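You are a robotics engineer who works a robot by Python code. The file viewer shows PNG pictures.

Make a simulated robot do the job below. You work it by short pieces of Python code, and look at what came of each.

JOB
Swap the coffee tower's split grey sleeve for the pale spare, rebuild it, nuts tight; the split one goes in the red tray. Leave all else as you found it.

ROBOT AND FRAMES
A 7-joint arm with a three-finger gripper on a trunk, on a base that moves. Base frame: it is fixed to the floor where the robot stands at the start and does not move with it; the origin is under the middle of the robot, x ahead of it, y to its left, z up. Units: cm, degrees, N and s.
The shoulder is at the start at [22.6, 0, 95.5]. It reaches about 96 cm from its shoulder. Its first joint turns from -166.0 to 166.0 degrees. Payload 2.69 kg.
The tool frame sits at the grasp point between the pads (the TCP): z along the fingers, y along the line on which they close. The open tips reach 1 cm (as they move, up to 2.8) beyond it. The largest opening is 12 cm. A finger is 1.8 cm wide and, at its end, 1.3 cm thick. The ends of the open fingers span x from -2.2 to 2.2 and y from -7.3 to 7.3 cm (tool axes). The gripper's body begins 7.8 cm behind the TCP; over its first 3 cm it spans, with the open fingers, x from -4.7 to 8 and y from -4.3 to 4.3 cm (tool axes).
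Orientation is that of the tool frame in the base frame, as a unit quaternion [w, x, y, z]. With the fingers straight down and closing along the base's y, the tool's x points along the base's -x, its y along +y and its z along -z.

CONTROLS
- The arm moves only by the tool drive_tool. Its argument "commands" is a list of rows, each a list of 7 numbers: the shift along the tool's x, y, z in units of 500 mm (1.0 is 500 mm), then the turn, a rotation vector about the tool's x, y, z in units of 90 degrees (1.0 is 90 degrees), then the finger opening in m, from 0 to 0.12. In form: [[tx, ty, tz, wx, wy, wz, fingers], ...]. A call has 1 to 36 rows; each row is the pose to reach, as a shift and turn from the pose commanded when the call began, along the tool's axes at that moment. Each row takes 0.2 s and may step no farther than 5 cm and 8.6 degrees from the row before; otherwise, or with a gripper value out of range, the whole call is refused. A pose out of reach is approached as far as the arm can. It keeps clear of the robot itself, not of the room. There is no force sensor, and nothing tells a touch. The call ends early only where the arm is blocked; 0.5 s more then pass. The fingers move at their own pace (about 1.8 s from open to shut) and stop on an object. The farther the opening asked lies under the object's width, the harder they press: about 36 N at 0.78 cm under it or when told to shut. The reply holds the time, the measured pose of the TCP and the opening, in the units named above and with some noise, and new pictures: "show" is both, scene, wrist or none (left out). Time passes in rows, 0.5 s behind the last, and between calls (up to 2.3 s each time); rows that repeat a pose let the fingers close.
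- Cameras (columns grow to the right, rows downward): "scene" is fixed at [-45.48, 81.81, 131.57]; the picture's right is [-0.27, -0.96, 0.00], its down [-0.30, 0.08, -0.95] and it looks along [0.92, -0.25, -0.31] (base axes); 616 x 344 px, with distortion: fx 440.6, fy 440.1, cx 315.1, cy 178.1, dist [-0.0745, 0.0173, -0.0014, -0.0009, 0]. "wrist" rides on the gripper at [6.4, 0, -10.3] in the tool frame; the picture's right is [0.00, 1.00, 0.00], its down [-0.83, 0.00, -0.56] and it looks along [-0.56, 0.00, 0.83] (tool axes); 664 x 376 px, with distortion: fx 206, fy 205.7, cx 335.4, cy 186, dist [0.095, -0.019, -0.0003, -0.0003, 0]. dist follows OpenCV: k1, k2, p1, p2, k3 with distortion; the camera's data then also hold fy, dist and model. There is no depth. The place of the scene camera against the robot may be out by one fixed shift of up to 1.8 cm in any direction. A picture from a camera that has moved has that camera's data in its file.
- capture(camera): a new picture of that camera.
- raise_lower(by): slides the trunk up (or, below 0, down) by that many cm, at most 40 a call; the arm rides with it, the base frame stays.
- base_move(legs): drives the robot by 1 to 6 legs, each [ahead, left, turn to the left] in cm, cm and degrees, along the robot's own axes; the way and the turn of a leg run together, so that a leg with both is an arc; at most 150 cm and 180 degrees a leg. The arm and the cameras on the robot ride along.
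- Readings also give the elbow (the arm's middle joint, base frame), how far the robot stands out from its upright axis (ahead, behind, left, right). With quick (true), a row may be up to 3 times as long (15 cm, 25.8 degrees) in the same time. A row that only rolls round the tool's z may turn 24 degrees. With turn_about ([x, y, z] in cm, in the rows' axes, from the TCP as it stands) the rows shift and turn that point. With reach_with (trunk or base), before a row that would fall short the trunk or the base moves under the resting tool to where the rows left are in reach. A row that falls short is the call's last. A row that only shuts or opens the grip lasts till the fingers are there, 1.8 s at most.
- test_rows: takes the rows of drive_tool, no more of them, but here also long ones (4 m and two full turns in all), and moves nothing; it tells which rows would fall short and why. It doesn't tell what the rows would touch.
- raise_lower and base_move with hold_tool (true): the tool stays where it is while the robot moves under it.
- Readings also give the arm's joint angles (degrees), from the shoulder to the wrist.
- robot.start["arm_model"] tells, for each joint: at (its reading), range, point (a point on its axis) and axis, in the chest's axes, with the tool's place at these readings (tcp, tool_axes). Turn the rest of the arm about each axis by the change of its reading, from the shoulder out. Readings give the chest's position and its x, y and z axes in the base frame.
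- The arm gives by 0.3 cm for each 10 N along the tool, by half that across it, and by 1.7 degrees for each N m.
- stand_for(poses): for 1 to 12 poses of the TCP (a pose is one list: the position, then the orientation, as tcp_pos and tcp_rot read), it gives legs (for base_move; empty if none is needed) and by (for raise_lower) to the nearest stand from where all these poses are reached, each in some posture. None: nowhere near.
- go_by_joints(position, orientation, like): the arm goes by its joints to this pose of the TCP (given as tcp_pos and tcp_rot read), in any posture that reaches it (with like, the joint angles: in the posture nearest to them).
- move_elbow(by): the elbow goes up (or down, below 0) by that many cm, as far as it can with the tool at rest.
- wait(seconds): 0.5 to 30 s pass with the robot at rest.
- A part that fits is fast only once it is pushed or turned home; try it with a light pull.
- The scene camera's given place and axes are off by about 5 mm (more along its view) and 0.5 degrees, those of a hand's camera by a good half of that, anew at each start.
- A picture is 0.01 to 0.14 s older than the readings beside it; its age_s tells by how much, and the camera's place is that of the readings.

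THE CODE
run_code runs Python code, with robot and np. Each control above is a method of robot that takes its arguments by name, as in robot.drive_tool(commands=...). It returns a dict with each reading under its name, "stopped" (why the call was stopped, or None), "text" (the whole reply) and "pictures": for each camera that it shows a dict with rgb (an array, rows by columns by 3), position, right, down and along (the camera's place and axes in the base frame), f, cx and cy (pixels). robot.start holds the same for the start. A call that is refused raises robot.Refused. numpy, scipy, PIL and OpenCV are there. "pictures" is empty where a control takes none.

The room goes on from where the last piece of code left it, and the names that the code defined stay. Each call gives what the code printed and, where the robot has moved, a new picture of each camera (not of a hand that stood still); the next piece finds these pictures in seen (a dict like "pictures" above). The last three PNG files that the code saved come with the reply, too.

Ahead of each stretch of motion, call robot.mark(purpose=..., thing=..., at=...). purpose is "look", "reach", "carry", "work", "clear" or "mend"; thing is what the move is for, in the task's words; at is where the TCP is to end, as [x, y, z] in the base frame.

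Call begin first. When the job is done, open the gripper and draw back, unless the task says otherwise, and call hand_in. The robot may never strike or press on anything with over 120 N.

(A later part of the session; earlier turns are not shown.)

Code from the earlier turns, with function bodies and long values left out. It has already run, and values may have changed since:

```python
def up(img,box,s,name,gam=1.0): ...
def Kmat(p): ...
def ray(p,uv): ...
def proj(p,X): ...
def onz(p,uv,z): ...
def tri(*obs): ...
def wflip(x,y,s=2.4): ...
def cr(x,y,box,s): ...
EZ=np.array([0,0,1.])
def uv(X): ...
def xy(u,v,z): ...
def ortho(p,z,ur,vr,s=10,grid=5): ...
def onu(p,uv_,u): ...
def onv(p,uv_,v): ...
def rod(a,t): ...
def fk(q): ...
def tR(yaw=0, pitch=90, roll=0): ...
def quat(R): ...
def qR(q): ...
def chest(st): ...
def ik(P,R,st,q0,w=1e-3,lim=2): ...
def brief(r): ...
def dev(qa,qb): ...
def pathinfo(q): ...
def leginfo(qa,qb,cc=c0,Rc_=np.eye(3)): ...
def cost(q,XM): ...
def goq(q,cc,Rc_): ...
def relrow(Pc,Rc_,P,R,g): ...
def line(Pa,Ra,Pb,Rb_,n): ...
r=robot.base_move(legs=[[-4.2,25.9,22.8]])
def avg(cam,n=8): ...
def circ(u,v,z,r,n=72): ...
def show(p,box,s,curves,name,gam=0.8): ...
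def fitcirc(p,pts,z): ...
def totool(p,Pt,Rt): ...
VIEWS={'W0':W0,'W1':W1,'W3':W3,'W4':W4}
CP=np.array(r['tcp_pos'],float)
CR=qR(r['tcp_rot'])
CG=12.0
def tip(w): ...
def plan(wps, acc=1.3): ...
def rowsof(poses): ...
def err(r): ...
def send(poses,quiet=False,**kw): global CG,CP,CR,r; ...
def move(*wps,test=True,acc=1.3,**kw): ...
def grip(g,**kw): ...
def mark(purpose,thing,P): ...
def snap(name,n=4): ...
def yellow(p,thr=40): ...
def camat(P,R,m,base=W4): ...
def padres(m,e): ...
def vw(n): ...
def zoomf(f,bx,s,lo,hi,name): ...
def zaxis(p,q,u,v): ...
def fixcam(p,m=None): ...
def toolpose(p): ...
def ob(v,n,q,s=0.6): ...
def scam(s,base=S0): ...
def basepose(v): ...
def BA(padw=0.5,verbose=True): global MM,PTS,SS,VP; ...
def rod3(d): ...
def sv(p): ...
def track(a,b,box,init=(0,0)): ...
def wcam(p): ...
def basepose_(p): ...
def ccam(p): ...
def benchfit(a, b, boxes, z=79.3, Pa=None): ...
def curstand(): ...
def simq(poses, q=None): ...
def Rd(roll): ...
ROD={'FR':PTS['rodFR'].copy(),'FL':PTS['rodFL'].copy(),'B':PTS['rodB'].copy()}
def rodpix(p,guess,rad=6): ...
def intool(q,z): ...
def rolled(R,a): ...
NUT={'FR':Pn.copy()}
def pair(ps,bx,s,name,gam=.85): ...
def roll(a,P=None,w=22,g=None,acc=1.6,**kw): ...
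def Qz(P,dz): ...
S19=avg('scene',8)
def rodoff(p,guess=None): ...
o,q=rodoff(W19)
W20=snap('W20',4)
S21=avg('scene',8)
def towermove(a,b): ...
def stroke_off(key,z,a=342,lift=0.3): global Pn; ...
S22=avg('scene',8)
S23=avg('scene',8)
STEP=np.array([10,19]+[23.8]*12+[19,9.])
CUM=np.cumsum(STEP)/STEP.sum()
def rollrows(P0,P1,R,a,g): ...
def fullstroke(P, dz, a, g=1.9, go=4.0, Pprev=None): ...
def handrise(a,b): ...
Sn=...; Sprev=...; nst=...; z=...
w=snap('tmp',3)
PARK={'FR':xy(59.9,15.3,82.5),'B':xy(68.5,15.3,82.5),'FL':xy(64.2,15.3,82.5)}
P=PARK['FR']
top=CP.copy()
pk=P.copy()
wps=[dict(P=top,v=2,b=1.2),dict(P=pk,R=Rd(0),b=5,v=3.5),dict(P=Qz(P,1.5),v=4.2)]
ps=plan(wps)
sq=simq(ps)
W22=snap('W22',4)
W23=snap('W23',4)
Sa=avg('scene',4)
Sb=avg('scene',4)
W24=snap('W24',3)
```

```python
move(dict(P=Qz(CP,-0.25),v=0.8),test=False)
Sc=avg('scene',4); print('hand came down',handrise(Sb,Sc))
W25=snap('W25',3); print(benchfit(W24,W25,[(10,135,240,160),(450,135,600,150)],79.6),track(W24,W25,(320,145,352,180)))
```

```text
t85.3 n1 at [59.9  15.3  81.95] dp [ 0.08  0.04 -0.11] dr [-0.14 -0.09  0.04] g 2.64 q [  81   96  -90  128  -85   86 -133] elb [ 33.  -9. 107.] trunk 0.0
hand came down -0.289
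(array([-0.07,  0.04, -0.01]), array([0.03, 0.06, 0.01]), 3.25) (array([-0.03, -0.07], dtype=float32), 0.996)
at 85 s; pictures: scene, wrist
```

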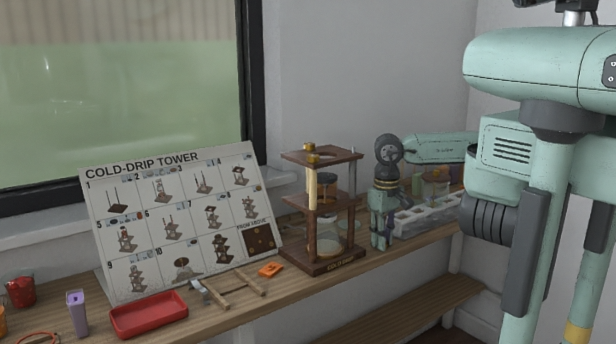

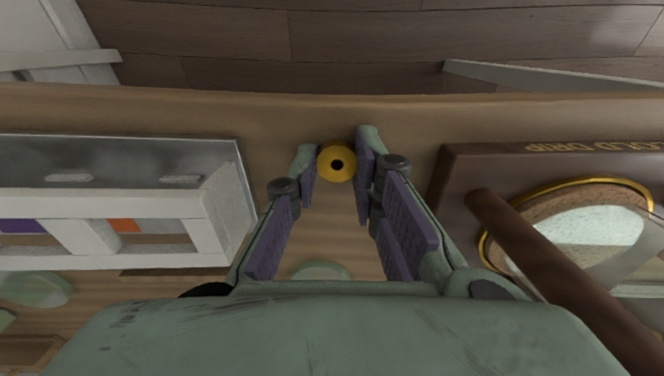

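```python
mark('clear','front right brass nut',Qz(CP,10))
grip(4.3)
W26=snap('W26',3); print('nut shift in picture',track(W25,W26,(324,148,349,180)))
PARK['FR']=CP.copy()
def rollfor(P,q7,base=None):
    # roll of the down-pointing hand that puts joint 7 near q7 at P
    best=None
    q,e,pts=ik(P,Rd(180),(uv(np.r_[r['robot x, y, heading'][:2],0])[0],uv(np.r_[r['robot x, y, heading'][:2],0])[1],r['robot x, y, heading'][2]-22.8,103.5),np.array([55,120,-65,100,-55,102,60.]))
    return 180+q7-q[6],q
tsh=NUT['FR']-ROD['FR']; print('shift of rod FR',uv(tsh))
Ph=ROD['B']+tsh*[1,1,0]; Ph[2]=111.5
ro,q=rollfor(Ph,150); print(ro,q)
mark('reach','back brass nut',Qz(Ph,-3))
a=CP.copy(); a[2]=103; b_=xy(63,17,112.5)
wps=[dict(P=Qz(CP,3),v=3),dict(P=a,rv=[0,0,30],w=22,b=0),dict(P=b_,rv=[0,0,110],w=22,b=0),dict(P=Ph,rv=[0,0,ro-140],w=22)]
def smooth(pathP,rolls,n,R0_,g):
    # positions on a spline through pathP, roll angles given per point; eased
    from scipy.interpolate import PchipInterpolator
    P=np.array(pathP); a=np.array(rolls,float); d=np.r_[0,np.cumsum(np.maximum(np.linalg.norm(np.diff(P,axis=0),axis=1)/4.2,np.abs(np.diff(a))/22))]
    f=PchipInterpolator(d,np.c_[P,a]); t=np.linspace(0,d[-1],400); Y=f(t)
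    s=np.r_[0,np.cumsum(np.maximum(np.linalg.norm(np.diff(Y[:,:3],axis=0),axis=1)/4.4,np.abs(np.diff(Y[:,3]))/23))]
    L=s[-1]; n=int(np.ceil(L+2.2)); v=np.minimum(1,np.minimum((np.arange(n)+.6)/2.4,(n-np.arange(n)-.5)/2.8)); ss=np.cumsum(v)/v.sum()*L
    Z=f(np.interp(ss,s,t)); gs=g if callable(g) else (lambda P:g)
    return [(z[:3],rolled(R0_,z[3]),gs(z[:3])) for z in Z]
ps=smooth([CP,Qz(CP,4),a,xy(61.5,17,110.5),xy(66,24,112.5),Ph],[0,0,35,110,210,ro],0,CR,4.3)
sq=simq(ps)
for p,s_ in zip(ps,sq): print(uv(p[0]),np.round(uv(p[1][:,0]),1),np.round(s_[0]),np.round(s_[1][3]))
```

```text
t86.1 n1 at [59.9  15.3  81.95] dp [ 0.07  0.04 -0.11] dr [-0.14 -0.09 -0.07] g 4.33 q [  81   96  -90  128  -85   86 -133] elb [ 33.  -8. 107.] trunk 0.0
nut shift in picture (array([-0.55, -0.33], dtype=float32), 0.953)
shift of rod FR [ 0.14 -0.23  1.76]
279.73060276161834 [ 46.7  120.25 -71.78  86.81 -59.25 107.32  50.27]
[59.9  15.3  83.04] [-1. -0. -0.] [  82.   97.  -89.  128.  -84.   87. -134.] [ 33.  -8. 108.]
[59.9  15.3  85.96] [-1.  0. -0.] [  82.   99.  -85.  127.  -80.   89. -134.] [ 32.  -8. 110.]
[59.9  15.3  90.34] [-1.   0.1 -0. ] [  82.  102.  -79.  126.  -74.   92. -132.] [ 32.  -8. 112.]
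[59.9  15.3  94.71] [-1.   0.2 -0. ] [  82.  105.  -74.  123.  -69.   94. -126.] [ 32.  -7. 114.]
[59.9  15.3  99.09] [-0.9  0.4 -0. ] [  83.  110.  -70.  120.  -63.   96. -117.] [ 31.  -6. 117.]
[ 59.91  15.31 103.46] [-0.8  0.6 -0. ] [  84.  115.  -67.  116.  -57.   98. -103.] [ 31.  -5. 120.]
[ 60.26  15.65 106.76] [-0.5  0.9 -0. ] [ 85. 122. -67. 111. -52.  97. -84.] [ 30.  -3. 124.]
[ 60.78  16.19 108.92] [-0.1  1.  -0. ] [ 82. 122. -65. 108. -52. 100. -60.] [ 31.  -3. 124.]
[ 61.38  16.86 110.33] [0.3 1.  0. ] [ 80. 122. -64. 106. -52. 102. -36.] [ 32.  -2. 124.]
[ 62.09  17.82 111.11] [0.6 0.8 0. ] [ 77. 122. -64. 104. -52. 103. -12.] [ 34.  -2. 124.]
[ 63.    19.27 111.74] [0.9 0.5 0. ] [ 74. 122. -64. 102. -52. 105.  13.] [ 35.  -1. 124.]
[ 64.08  21.02 112.2 ] [1.  0.1 0. ] [ 70. 122. -65. 100. -53. 105.  38.] [ 37.  -0. 124.]
[ 65.29  22.93 112.46] [ 1.  -0.3  0. ] [ 65. 122. -66.  98. -54. 106.  62.] [ 39.   1. 124.]
[ 66.61  24.86 112.48] [ 0.8 -0.6  0. ] [ 61. 122. -67.  96. -55. 106.  87.] [ 41.   2. 124.]
[ 68.2   26.98 112.27] [ 0.5 -0.9  0. ] [ 56. 122. -69.  93. -56. 106. 111.] [ 43.   4. 124.]
[ 69.83  29.05 111.91] [ 0.1 -1.   0. ] [ 51. 122. -71.  90. -57. 106. 132.] [ 45.   5. 124.]
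[ 70.87  30.35 111.61] [-0.1 -1.  -0. ] [ 49. 124. -75.  88. -56. 104. 144.] [ 46.   7. 125.]
[ 71.23  30.79 111.5 ] [-0.2 -1.  -0. ] [ 48. 124. -75.  87. -56. 104. 148.] [ 46.   7. 125.]
at 86 s; pictures: scene, wrist
```

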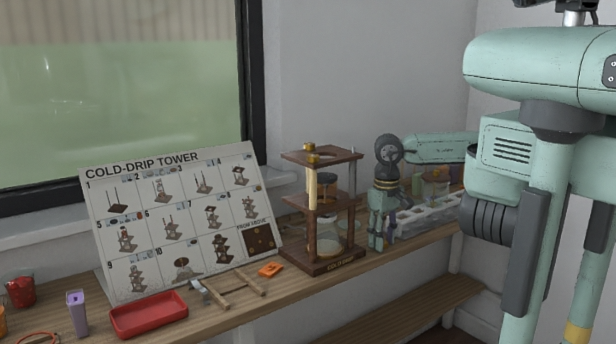

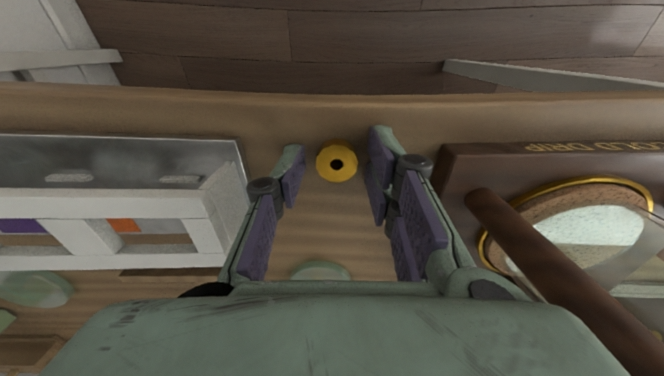

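```python
send(ps)
W27=snap('W27',4); o,q=rodoff(W27); print(o,q)
up(W27['rgb'],(170,40,500,290),4,'a.png',0.85)
```

```text
Traceback (most recent call last):
  File "code52", line 2, in <module>
    send(ps)
    ~~~~^^^^
  File "code26", line 49, in send
    ch=poses[i:i+m]; r=robot.drive_tool(commands=rowsof(ch),**kw)
                       ~~~~~~~~~~~~~~~~^^^^^^^^^^^^^^^^^^^^^^^^^^
Refused: row 5 steps farther than a row can; nothing moved
at 86 s; pictures: scene, wrist
```

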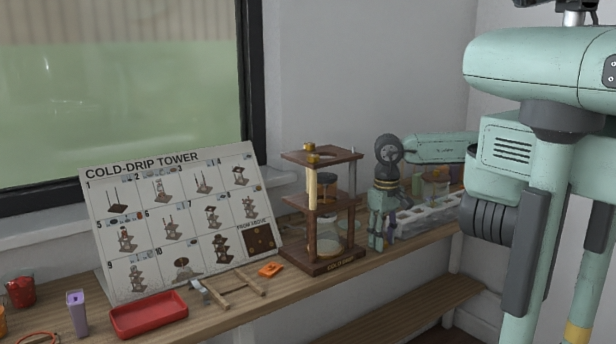

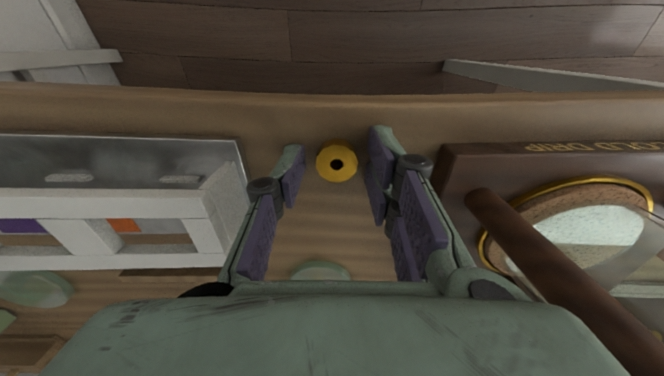

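```python
send(ps,quick=True)
W27=snap('W27',4); o,q=rodoff(W27); print(o,q)
up(W27['rgb'],(170,40,500,290),4,'a.png',0.85)
```

```text
t90.2 n18 at [ 71.23  30.79 111.5 ] dp [0.05 0.05 0.07] dr [ 0.16 -0.05 -0.16] g 4.33 q [ 47 121 -72  86 -59 107 150] elb [ 47.   7. 123.] trunk 0.0
[-0.14  0.08  0.  ] [336.53 148.34]
at 90 s; pictures: scene, wrist, a.png
```

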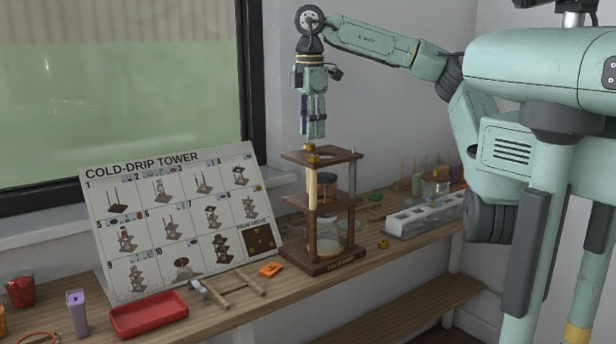

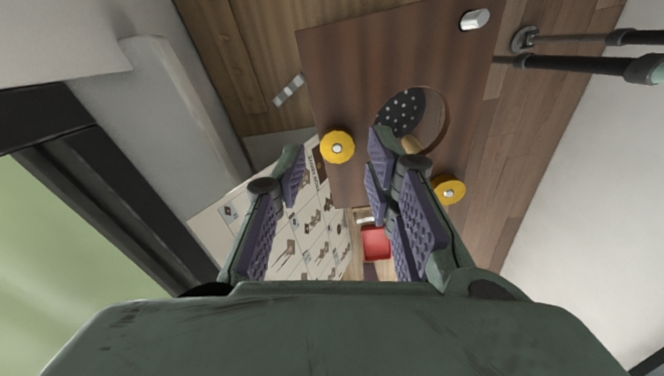

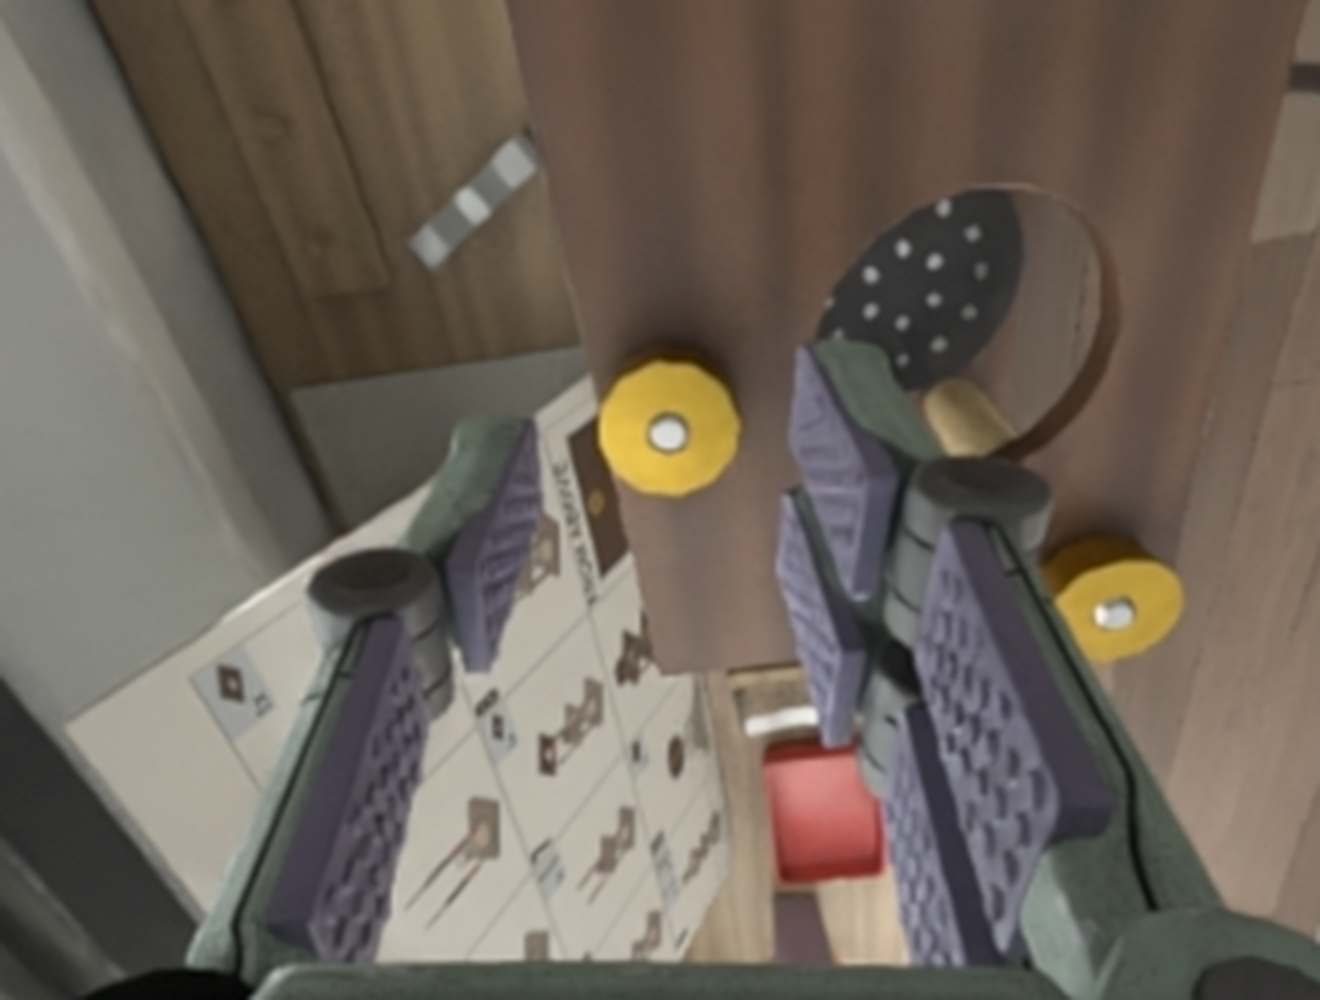

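```python
def descend_grip(key,o,dro,z=108.45):
    Pn=CP+CR@o; Pn[2]=z
    move(dict(P=Pn,R=rolled(CR,dro),v=1.5),test=False)
    w=snap('tmp',4); o,q=rodoff(w); print('offset',o,q)
    if np.linalg.norm(o)>0.06: Pn=Pn+CR@o
    NUT[key]=Pn.copy(); return Pn
def maxstroke(P,sign=-1):
    for a in (342,336,330,322,312):
        t=robot.test_rows(commands=rowsof(rollrows(P,Qz(P,.2),CR,sign*a,CG)))['text']
        if 'every row' in t: return a
    raise RuntimeError(t)
Pn=descend_grip('B',o,13)
A_B=maxstroke(Pn); print(A_B)
S30=avg('scene',4)
mark('work','back brass nut: unscrew',Qz(Pn,.7))
send([(Pn,CR,CG),(Pn,CR,1.9)]+rollrows(Pn,Qz(Pn,.12),CR,-A_B,1.9))
Sn=avg('scene',4); print('tower',towermove(S30,Sn)); w=snap('tmp',3); pair([VIEWS['W27'],w],(290,120,385,215),6,'a.png')
```

```text
t91.7 n5 at [ 71.17  30.95 108.45] dp [ 0.05  0.19 -0.07] dr [-0.19  0.17 -0.07] g 4.33 q [ 48 121 -76  91 -58 102 163] elb [ 47.   6. 123.] trunk 0.0
offset [0.11 0.   0.  ] [335.4  164.13]
Traceback (most recent call last):
  File "code54", line 14, in <module>
    A_B=maxstroke(Pn); print(A_B)
  File "code54", line 12, in maxstroke
    raise RuntimeError(t)
RuntimeError: would fall short: row 10, 11, 12, 13, 14, 15, 16 (row 10: joint 2, 7 at its end (1 is at the shoulder); short by 0.1 cm and 149.0 degrees; another posture of the arm reaches the last pose; with reach_with the robot looks for a place from which the rows are in reach)
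at 92 s; pictures: scene, wrist
```

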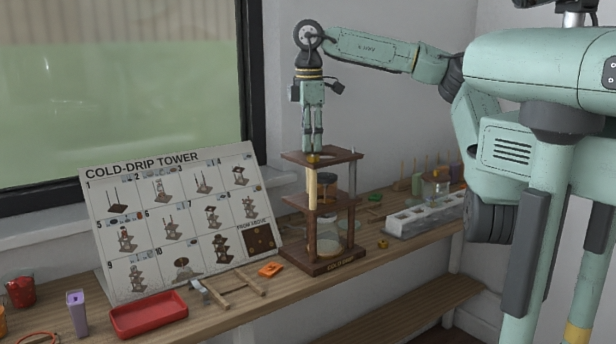

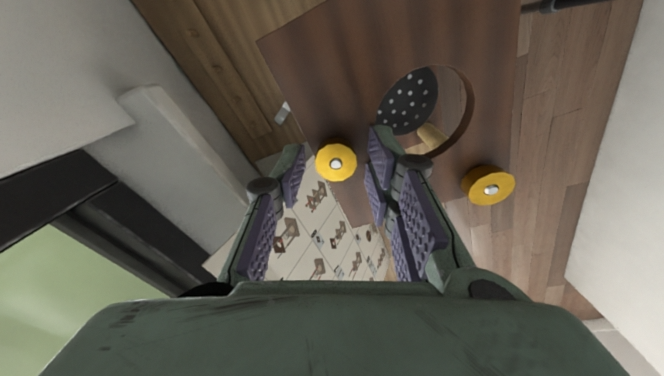

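```python
def maxstroke(P,sign=-1):
    for a in (342,336,330,322,312):
        t=robot.test_rows(commands=[[0,0,-0.002*k,0,0,sign*a/90*k/4,CG/100] for k in (1,2,3,4)])['text']
        if 'every row' in t: return a
    raise RuntimeError(t)
Pn=NUT['B']; A_B=maxstroke(Pn); print(A_B)
S30=avg('scene',4)
mark('work','back brass nut: unscrew',Qz(Pn,.7))
send([(Pn,CR,CG),(Pn,CR,1.9)]+rollrows(Pn,Qz(Pn,.12),CR,-A_B,1.9))
Sn=avg('scene',4); print('tower',towermove(S30,Sn)); w=snap('tmp',3); pair([VIEWS['W27'],w],(290,120,385,215),6,'a.png')
```

```text
342
t96.2 n18 at [ 71.13  30.85 108.57] dp [0.06 0.13 0.02] dr [-0.05  0.22  0.27] g 2.57 q [  43  108  -63   90  -70  115 -173] elb [ 51.   6. 116.] trunk 0.0
tower [-0.02  0.01]
at 96 s; pictures: scene, wrist, a.png
```

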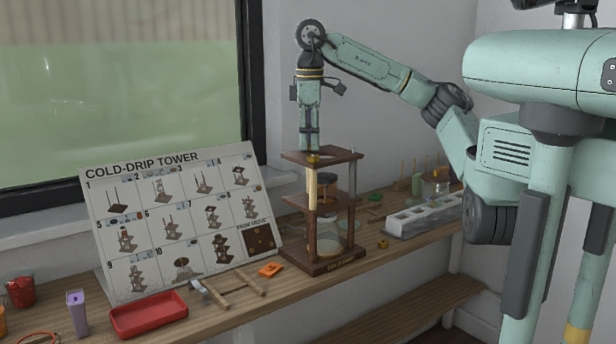

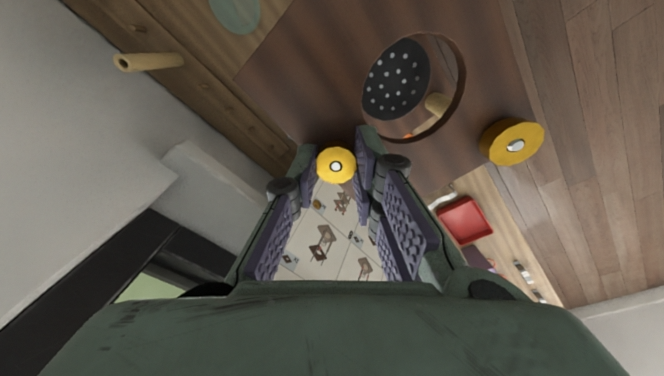

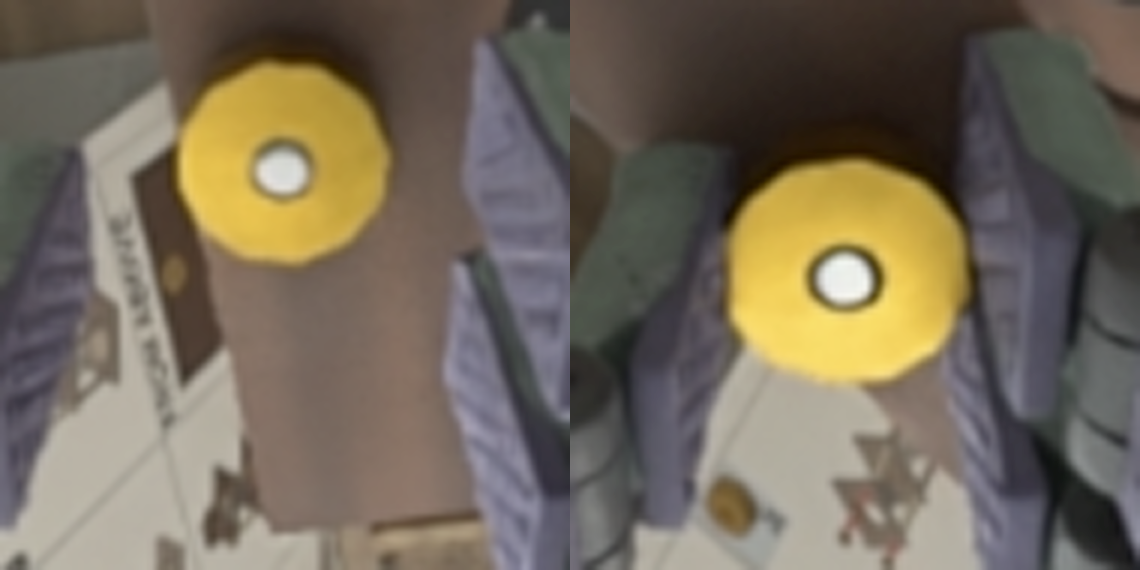

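```python
def unscrew_rest(key,Sref,a=340):
    Sprev=avg('scene',3)
    for k in range(1,5):
        P=NUT[key].copy(); P[2]=108.45+0.093*k
        fullstroke(P,0.35 if k==4 else 0.12,-a)
        Sn=avg('scene',3); h=handrise(Sprev,Sn); tm=towermove(Sref,Sn); print('stroke',k+1,'rise',h,'tower',tm); Sprev=Sn
        if np.abs(tm).max()>0.15: print('tower moved'); break
    return Sn
Sn=unscrew_rest('B',S30)
w=snap('tmp',3); pair([w],(290,120,385,215),6,'a.png'); pair([Sn],(275,115,340,175),11,'b.png')
```

```text
t105.2 n35 at [ 71.13  30.85 108.66] dp [ 0.15  0.02 -0.  ] dr [-0.14  0.09 -0.05] g 2.63 q [  43  107  -64   90  -70  115 -173] elb [ 51.   6. 116.] trunk 0.0
stroke 2 rise 0.065 tower [0.   0.01]
t114.0 n35 at [ 71.13  30.85 108.76] dp [-0.03  0.01  0.05] dr [-0.11 -0.03  0.11] g 2.59 q [  43  108  -63   90  -70  115 -173] elb [ 51.   6. 116.] trunk 0.0
stroke 3 rise 0.165 tower [-0.01  0.02]
t122.6 n35 at [ 71.13  30.85 108.85] dp [ 0.1   0.05 -0.08] dr [-0.11 -0.03 -0.14] g 2.66 q [  43  108  -63   90  -70  115 -173] elb [ 51.   6. 116.] trunk 0.0
stroke 4 rise 0.064 tower [-0.02  0.02]
t131.0 n35 at [ 71.13  30.85 109.17] dp [-0.01  0.08 -0.  ] dr [ 0.16 -0.2   0.11] g 2.66 q [  43  108  -63   90  -70  115 -173] elb [ 51.   6. 116.] trunk 0.0
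stroke 5 rise 0.314 tower [-0.02  0.02]
at 131 s; pictures: scene, wrist, a.png, b.png
```

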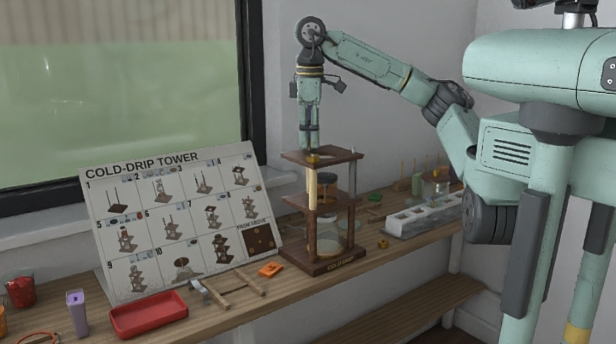

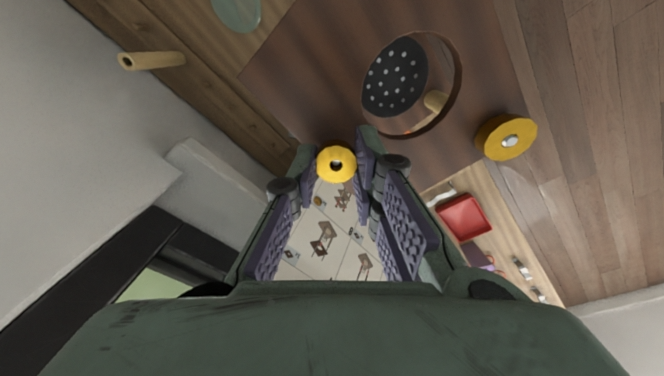

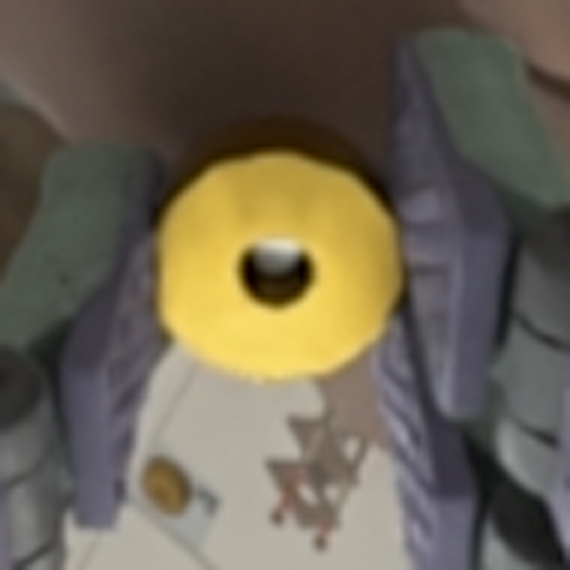

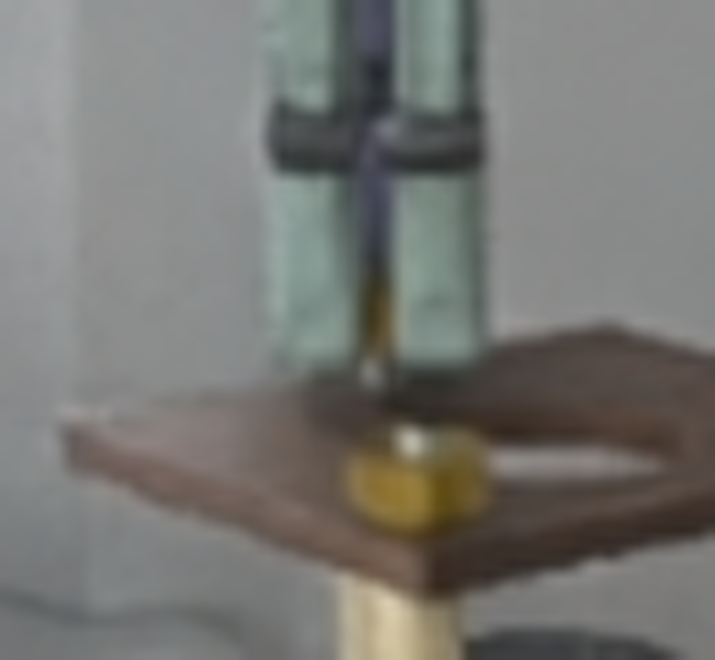

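```python
def parknut(key,name):
    P=PARK[key].copy(); P[2]=81.93
    mark('carry',name+', to the bench',P)
    top=CP.copy(); top[2]=112; pk=P.copy(); pk[2]=111.5
    move(dict(P=top,v=2,b=1.2),dict(P=pk,R=Rd(0),b=5,v=3.8),dict(P=Qz(P,1.2),v=4.2),dict(P=P,v=0.8))
    wa=snap('tmp',3)
    mark('clear',name,Qz(CP,10)); grip(4.3)
    wb=snap('park'+key,3); print('nut shift in picture',track(wa,wb,(324,148,349,180))); PARK[key]=CP.copy()
parknut('B','back brass nut')
tsh=(NUT['FR']-ROD['FR']+NUT['B']-ROD['B'])/2
Ph=ROD['FL']+tsh*[1,1,0]; Ph[2]=111.5
ro,q=rollfor(Ph,152); print(ro,q)
mark('reach','front left brass nut',Qz(Ph,-3))
a=CP.copy(); a[2]=103
ps=smooth([CP,Qz(CP,4),a,xy(67.8,17,110.5),xy(65.5,26,112.5),Ph],[0,0,25,90,180,ro],0,CR,4.3)
print(np.round(simq(ps)[-1][0]))
send(ps,quick=True)
W28=snap('W28',4); o,q=rodoff(W28); print(o,q)
up(W28['rgb'],(170,40,500,290),4,'a.png',0.85)
```

```text
Traceback (most recent call last):
  File "code57", line 10, in <module>
    parknut('B','back brass nut')
    ~~~~~~~^^^^^^^^^^^^^^^^^^^^^^
  File "code57", line 6, in parknut
    move(dict(P=top,v=2,b=1.2),dict(P=pk,R=Rd(0),b=5,v=3.8),dict(P=Qz(P,1.2),v=4.2),dict(P=P,v=0.8))
    ~~~~^^^^^^^^^^^^^^^^^^^^^^^^^^^^^^^^^^^^^^^^^^^^^^^^^^^^^^^^^^^^^^^^^^^^^^^^^^^^^^^^^^^^^^^^^^^^
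  File "code26", line 61, in move
    if 'every row' not in t: raise RuntimeError(t)
                             ^^^^^^^^^^^^^^^^^^^^^
RuntimeError: would fall short: row 1, 2 (row 1: joint 6, 7 at its end (1 is at the shoulder); short by 1.0 cm and 0.0 degrees; another posture of the arm reaches the last pose; with reach_with the robot looks for a place from which the rows are in reach)
at 131 s; pictures: scene, wrist
```

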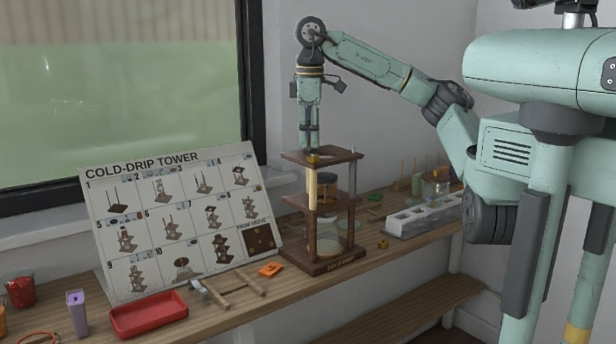

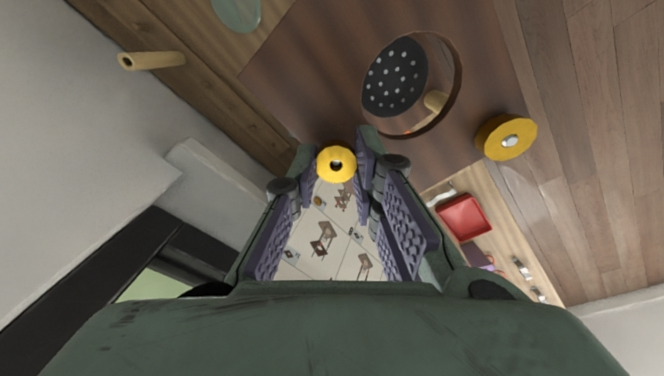

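```python
def parknut(key,name):
    P=PARK[key].copy(); P[2]=81.93
    mark('carry',name+', to the bench',P)
    top=CP.copy(); top[2]=112; pk=P.copy(); pk[2]=111.5
    move(dict(P=top,R=rolled(CR,9),v=2,b=1.2),dict(P=pk,R=Rd(0),b=5,v=3.8),dict(P=Qz(P,1.2),v=4.2),dict(P=P,v=0.8))
    wa=snap('tmp',3)
    mark('clear',name,Qz(CP,10)); grip(4.3)
    wb=snap('park'+key,3); print('nut shift in picture',track(wa,wb,(324,148,349,180))); PARK[key]=CP.copy()
parknut('B','back brass nut')
tsh=(NUT['FR']-ROD['FR']+NUT['B']-ROD['B'])/2
Ph=ROD['FL']+tsh*[1,1,0]; Ph[2]=111.5
ro,q=rollfor(Ph,152); print(ro,q)
mark('reach','front left brass nut',Qz(Ph,-3))
a=CP.copy(); a[2]=103
ps=smooth([CP,Qz(CP,4),a,xy(67.8,17,110.5),xy(65.5,26,112.5),Ph],[0,0,25,90,180,ro],0,CR,4.3)
print(np.round(simq(ps)[-1][0]))
send(ps,quick=True)
W28=snap('W28',4); o,q=rodoff(W28); print(o,q)
up(W28['rgb'],(170,40,500,290),4,'a.png',0.85)
```

```text
t134.7 n17 at [68.5  15.3  81.93] dp [-0.   -0.03  0.08] dr [-0.22  0.05  0.04] g 2.66 q [  70   94  -89  112  -87   89 -138] elb [ 39.  -6. 106.] trunk 0.0
t135.5 n1 at [68.5  15.3  81.93] dp [-0.01 -0.05  0.08] dr [-0.22  0.05  0.04] g 4.31 q [  70   94  -89  112  -87   89 -138] elb [ 39.  -6. 106.] trunk 0.0
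nut shift in picture (array([ 0.1 , -1.44], dtype=float32), 0.975)
265.6376344623799 [ 48.44 122.   -64.25 101.87 -52.1  104.57  66.36]
[ 49. 123. -65. 102. -52. 104. 151.]
t139.5 n18 at [ 62.29  36.81 111.5 ] dp [ 0.11  0.   -0.12] dr [ 0.    0.   -0.09] g 4.31 q [ 48 122 -64 101 -52 105 152] elb [ 46.   7. 124.] trunk 0.0
[-0.06  0.15  0.  ] [337.48 147.37]
at 139 s; pictures: scene, wrist, a.png
```

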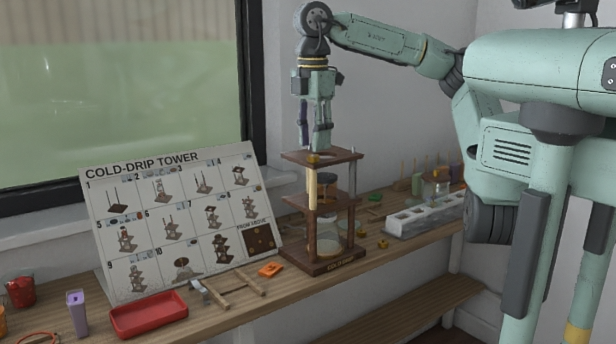

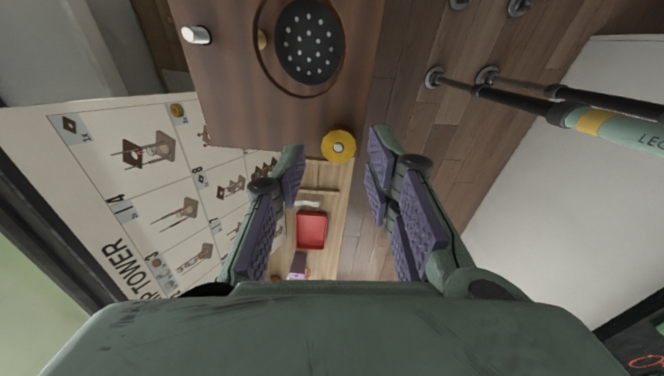

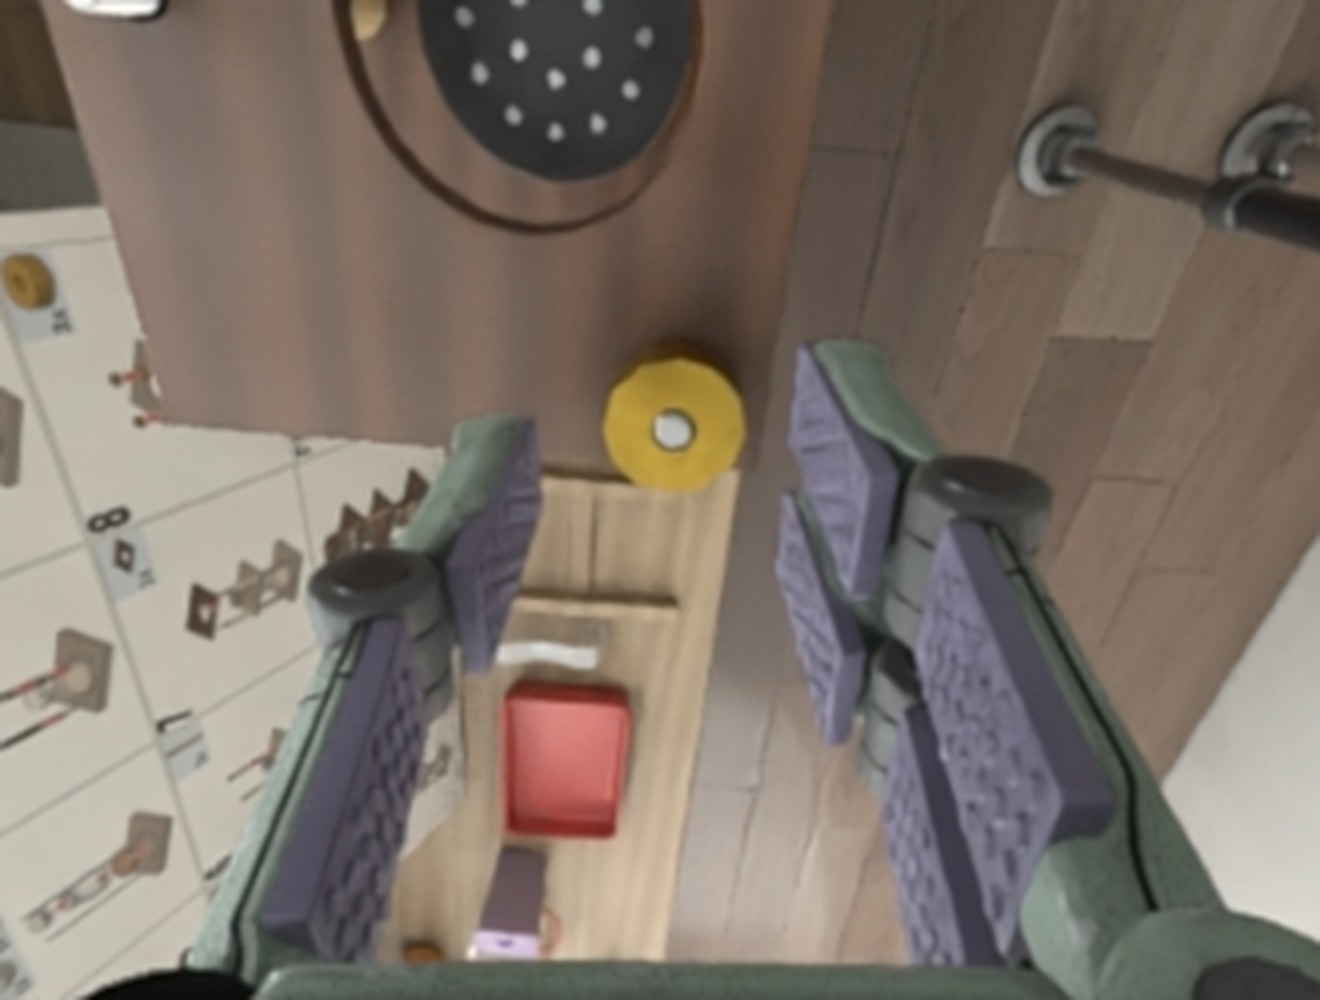

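```python
Pn=descend_grip('FL',o,12)
A_L=min(340,maxstroke(Pn)); print(A_L)
S31=avg('scene',4)
mark('work','front left brass nut: unscrew',Qz(Pn,.7))
send([(Pn,CR,CG),(Pn,CR,1.9)]+rollrows(Pn,Qz(Pn,.12),CR,-A_L,1.9))
Sn=avg('scene',3); tm=towermove(S31,Sn); print('tower',tm)
if np.abs(tm).max()<0.15: Sn=unscrew_rest('FL',S31,A_L)
w=snap('tmp',3); pair([w],(290,120,385,215),6,'a.png'); pair([Sn],(275,115,340,175),11,'b.png')
```

```text
t140.8 n5 at [ 62.13  36.86 108.45] dp [ 0.04  0.07 -0.01] dr [-0.1  -0.06 -0.05] g 4.31 q [ 50 123 -68 106 -52  99 164] elb [ 45.   6. 124.] trunk 0.0
offset [ 0.01 -0.07  0.  ] [334.35 165.45]
340
t145.3 n18 at [ 62.19  36.84 108.57] dp [0.16 0.07 0.08] dr [-0.15  0.07  0.22] g 2.61 q [  42  108  -59  106  -62  113 -168] elb [ 51.   6. 116.] trunk 0.0
tower [ 0.01 -0.01]
t154.0 n35 at [ 62.19  36.84 108.66] dp [ 0.16  0.12 -0.04] dr [-0.19  0.18  0.06] g 2.61 q [  42  109  -59  105  -62  113 -168] elb [ 51.   6. 116.] trunk 0.0
stroke 2 rise -0.029 tower [-0.    0.01]
t162.3 n35 at [ 62.19  36.84 108.76] dp [-0.02 -0.04 -0.08] dr [0.03 0.25 0.22] g 2.61 q [  42  108  -59  106  -62  113 -168] elb [ 51.   6. 116.] trunk 0.0
stroke 3 rise 0.167 tower [-0.02  0.01]
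t171.0 n35 at [ 62.19  36.84 108.85] dp [ 0.07  0.01 -0.02] dr [-0.15  0.07 -0.03] g 2.61 q [  42  108  -59  105  -62  113 -168] elb [ 51.   6. 117.] trunk 0.0
stroke 4 rise 0.09 tower [-0.   -0.02]
t179.8 n35 at [ 62.19  36.84 109.17] dp [ 0.17  0.01 -0.16] dr [0.22 0.08 0.38] g 2.61 q [  41  107  -57  105  -62  115 -167] elb [ 51.   6. 116.] trunk 0.0
stroke 5 rise 0.315 tower [ 0.   -0.02]
at 180 s; pictures: scene, wrist, a.png, b.png
```

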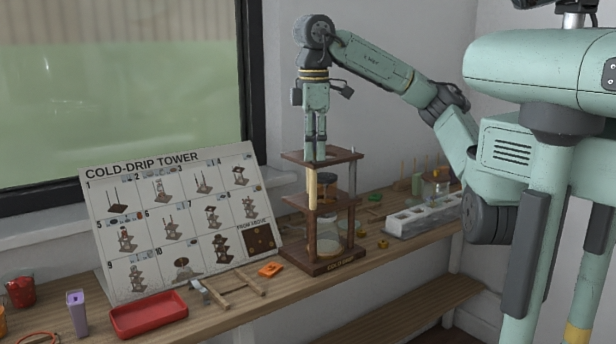

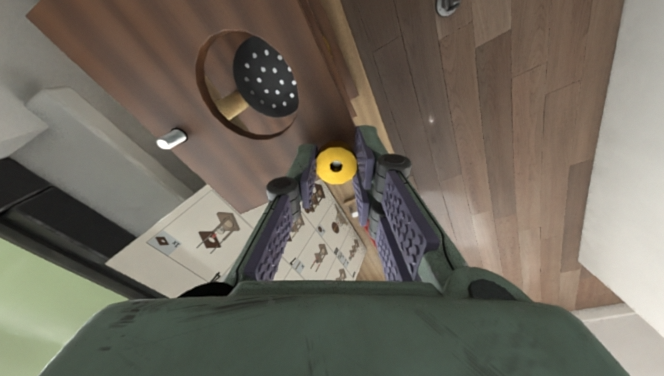

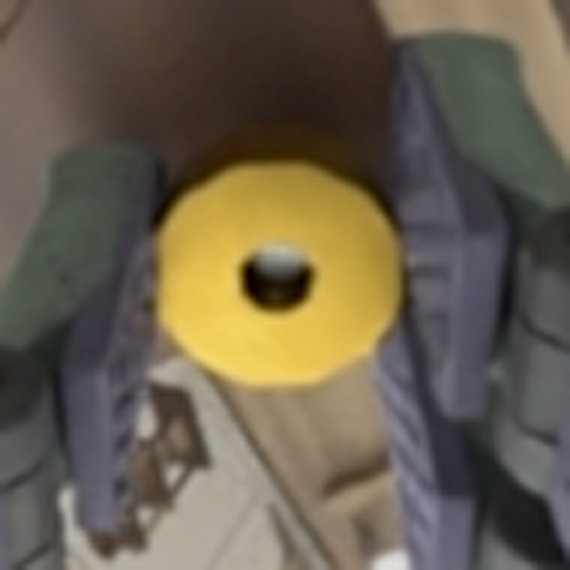

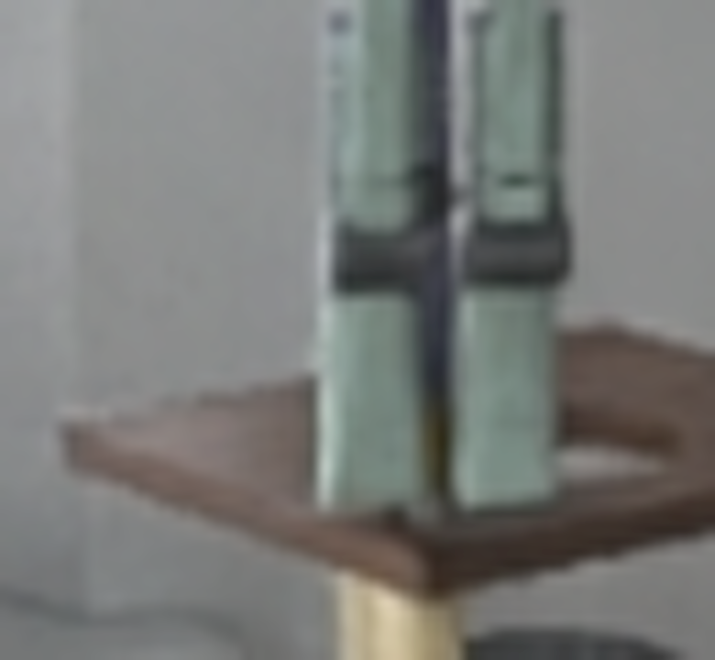

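```python
def parknut(key,name,z=81.93):
    P=PARK[key].copy(); P[2]=z
    mark('carry',name+', to the bench',P)
    top=CP.copy(); top[2]=112; pk=P.copy(); pk[2]=111.5
    move(dict(P=top,R=rolled(CR,9),v=2,b=1.2),dict(P=pk,R=Rd(0),b=5,v=3.8),dict(P=Qz(P,1.2),v=4.2),dict(P=P,v=0.8))
    wa=snap('tmp',3)
    mark('clear',name,Qz(CP,10)); grip(4.3)
    wb=snap('park'+key,3); print('nut shift in picture',track(wa,wb,(324,148,349,180))); PARK[key]=CP.copy()
parknut('FL','front left brass nut',81.82)
up(VIEWS['parkFL']['rgb'],(170,40,500,290),4,'b.png',0.7)
Ph=xy(70.3,30.88,111.3)
mark('reach','top plate of the coffee tower',xy(70.3,30.88,107.3))
a=CP.copy(); a[2]=104
move(dict(P=Qz(CP,4),v=3),dict(P=a,R=Rd(25),b=0),dict(P=xy(64.6,16,112.3),R=Rd(45),b=4,g=6.2),dict(P=Ph,R=Rd(90)))
W29=snap('W29',6); up(W29['rgb'],(100,0,500,290),3.6,'a.png',0.8)
```

```text
t183.9 n19 at [64.2  15.3  81.82] dp [-0.01  0.04  0.08] dr [-0.    0.    0.27] g 2.61 q [  76   92  -89  120  -88   90 -135] elb [ 36.  -7. 105.] trunk 0.0
t184.7 n1 at [64.2  15.3  81.82] dp [-0.01  0.04  0.08] dr [-0.    0.    0.27] g 4.3 q [  76   92  -89  120  -88   90 -136] elb [ 36.  -7. 105.] trunk 0.0
nut shift in picture (array([-0.22, -0.07], dtype=float32), 0.952)
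t188.5 n17 at [ 70.3   30.88 111.3 ] dp [ 0.16  0.12 -0.11] dr [-0.13 -0.22  0.04] g 6.22 q [ 48 121 -72  89 -58 106 -39] elb [ 47.   6. 123.] trunk 0.0
at 189 s; pictures: scene, wrist, b.png, a.png
```

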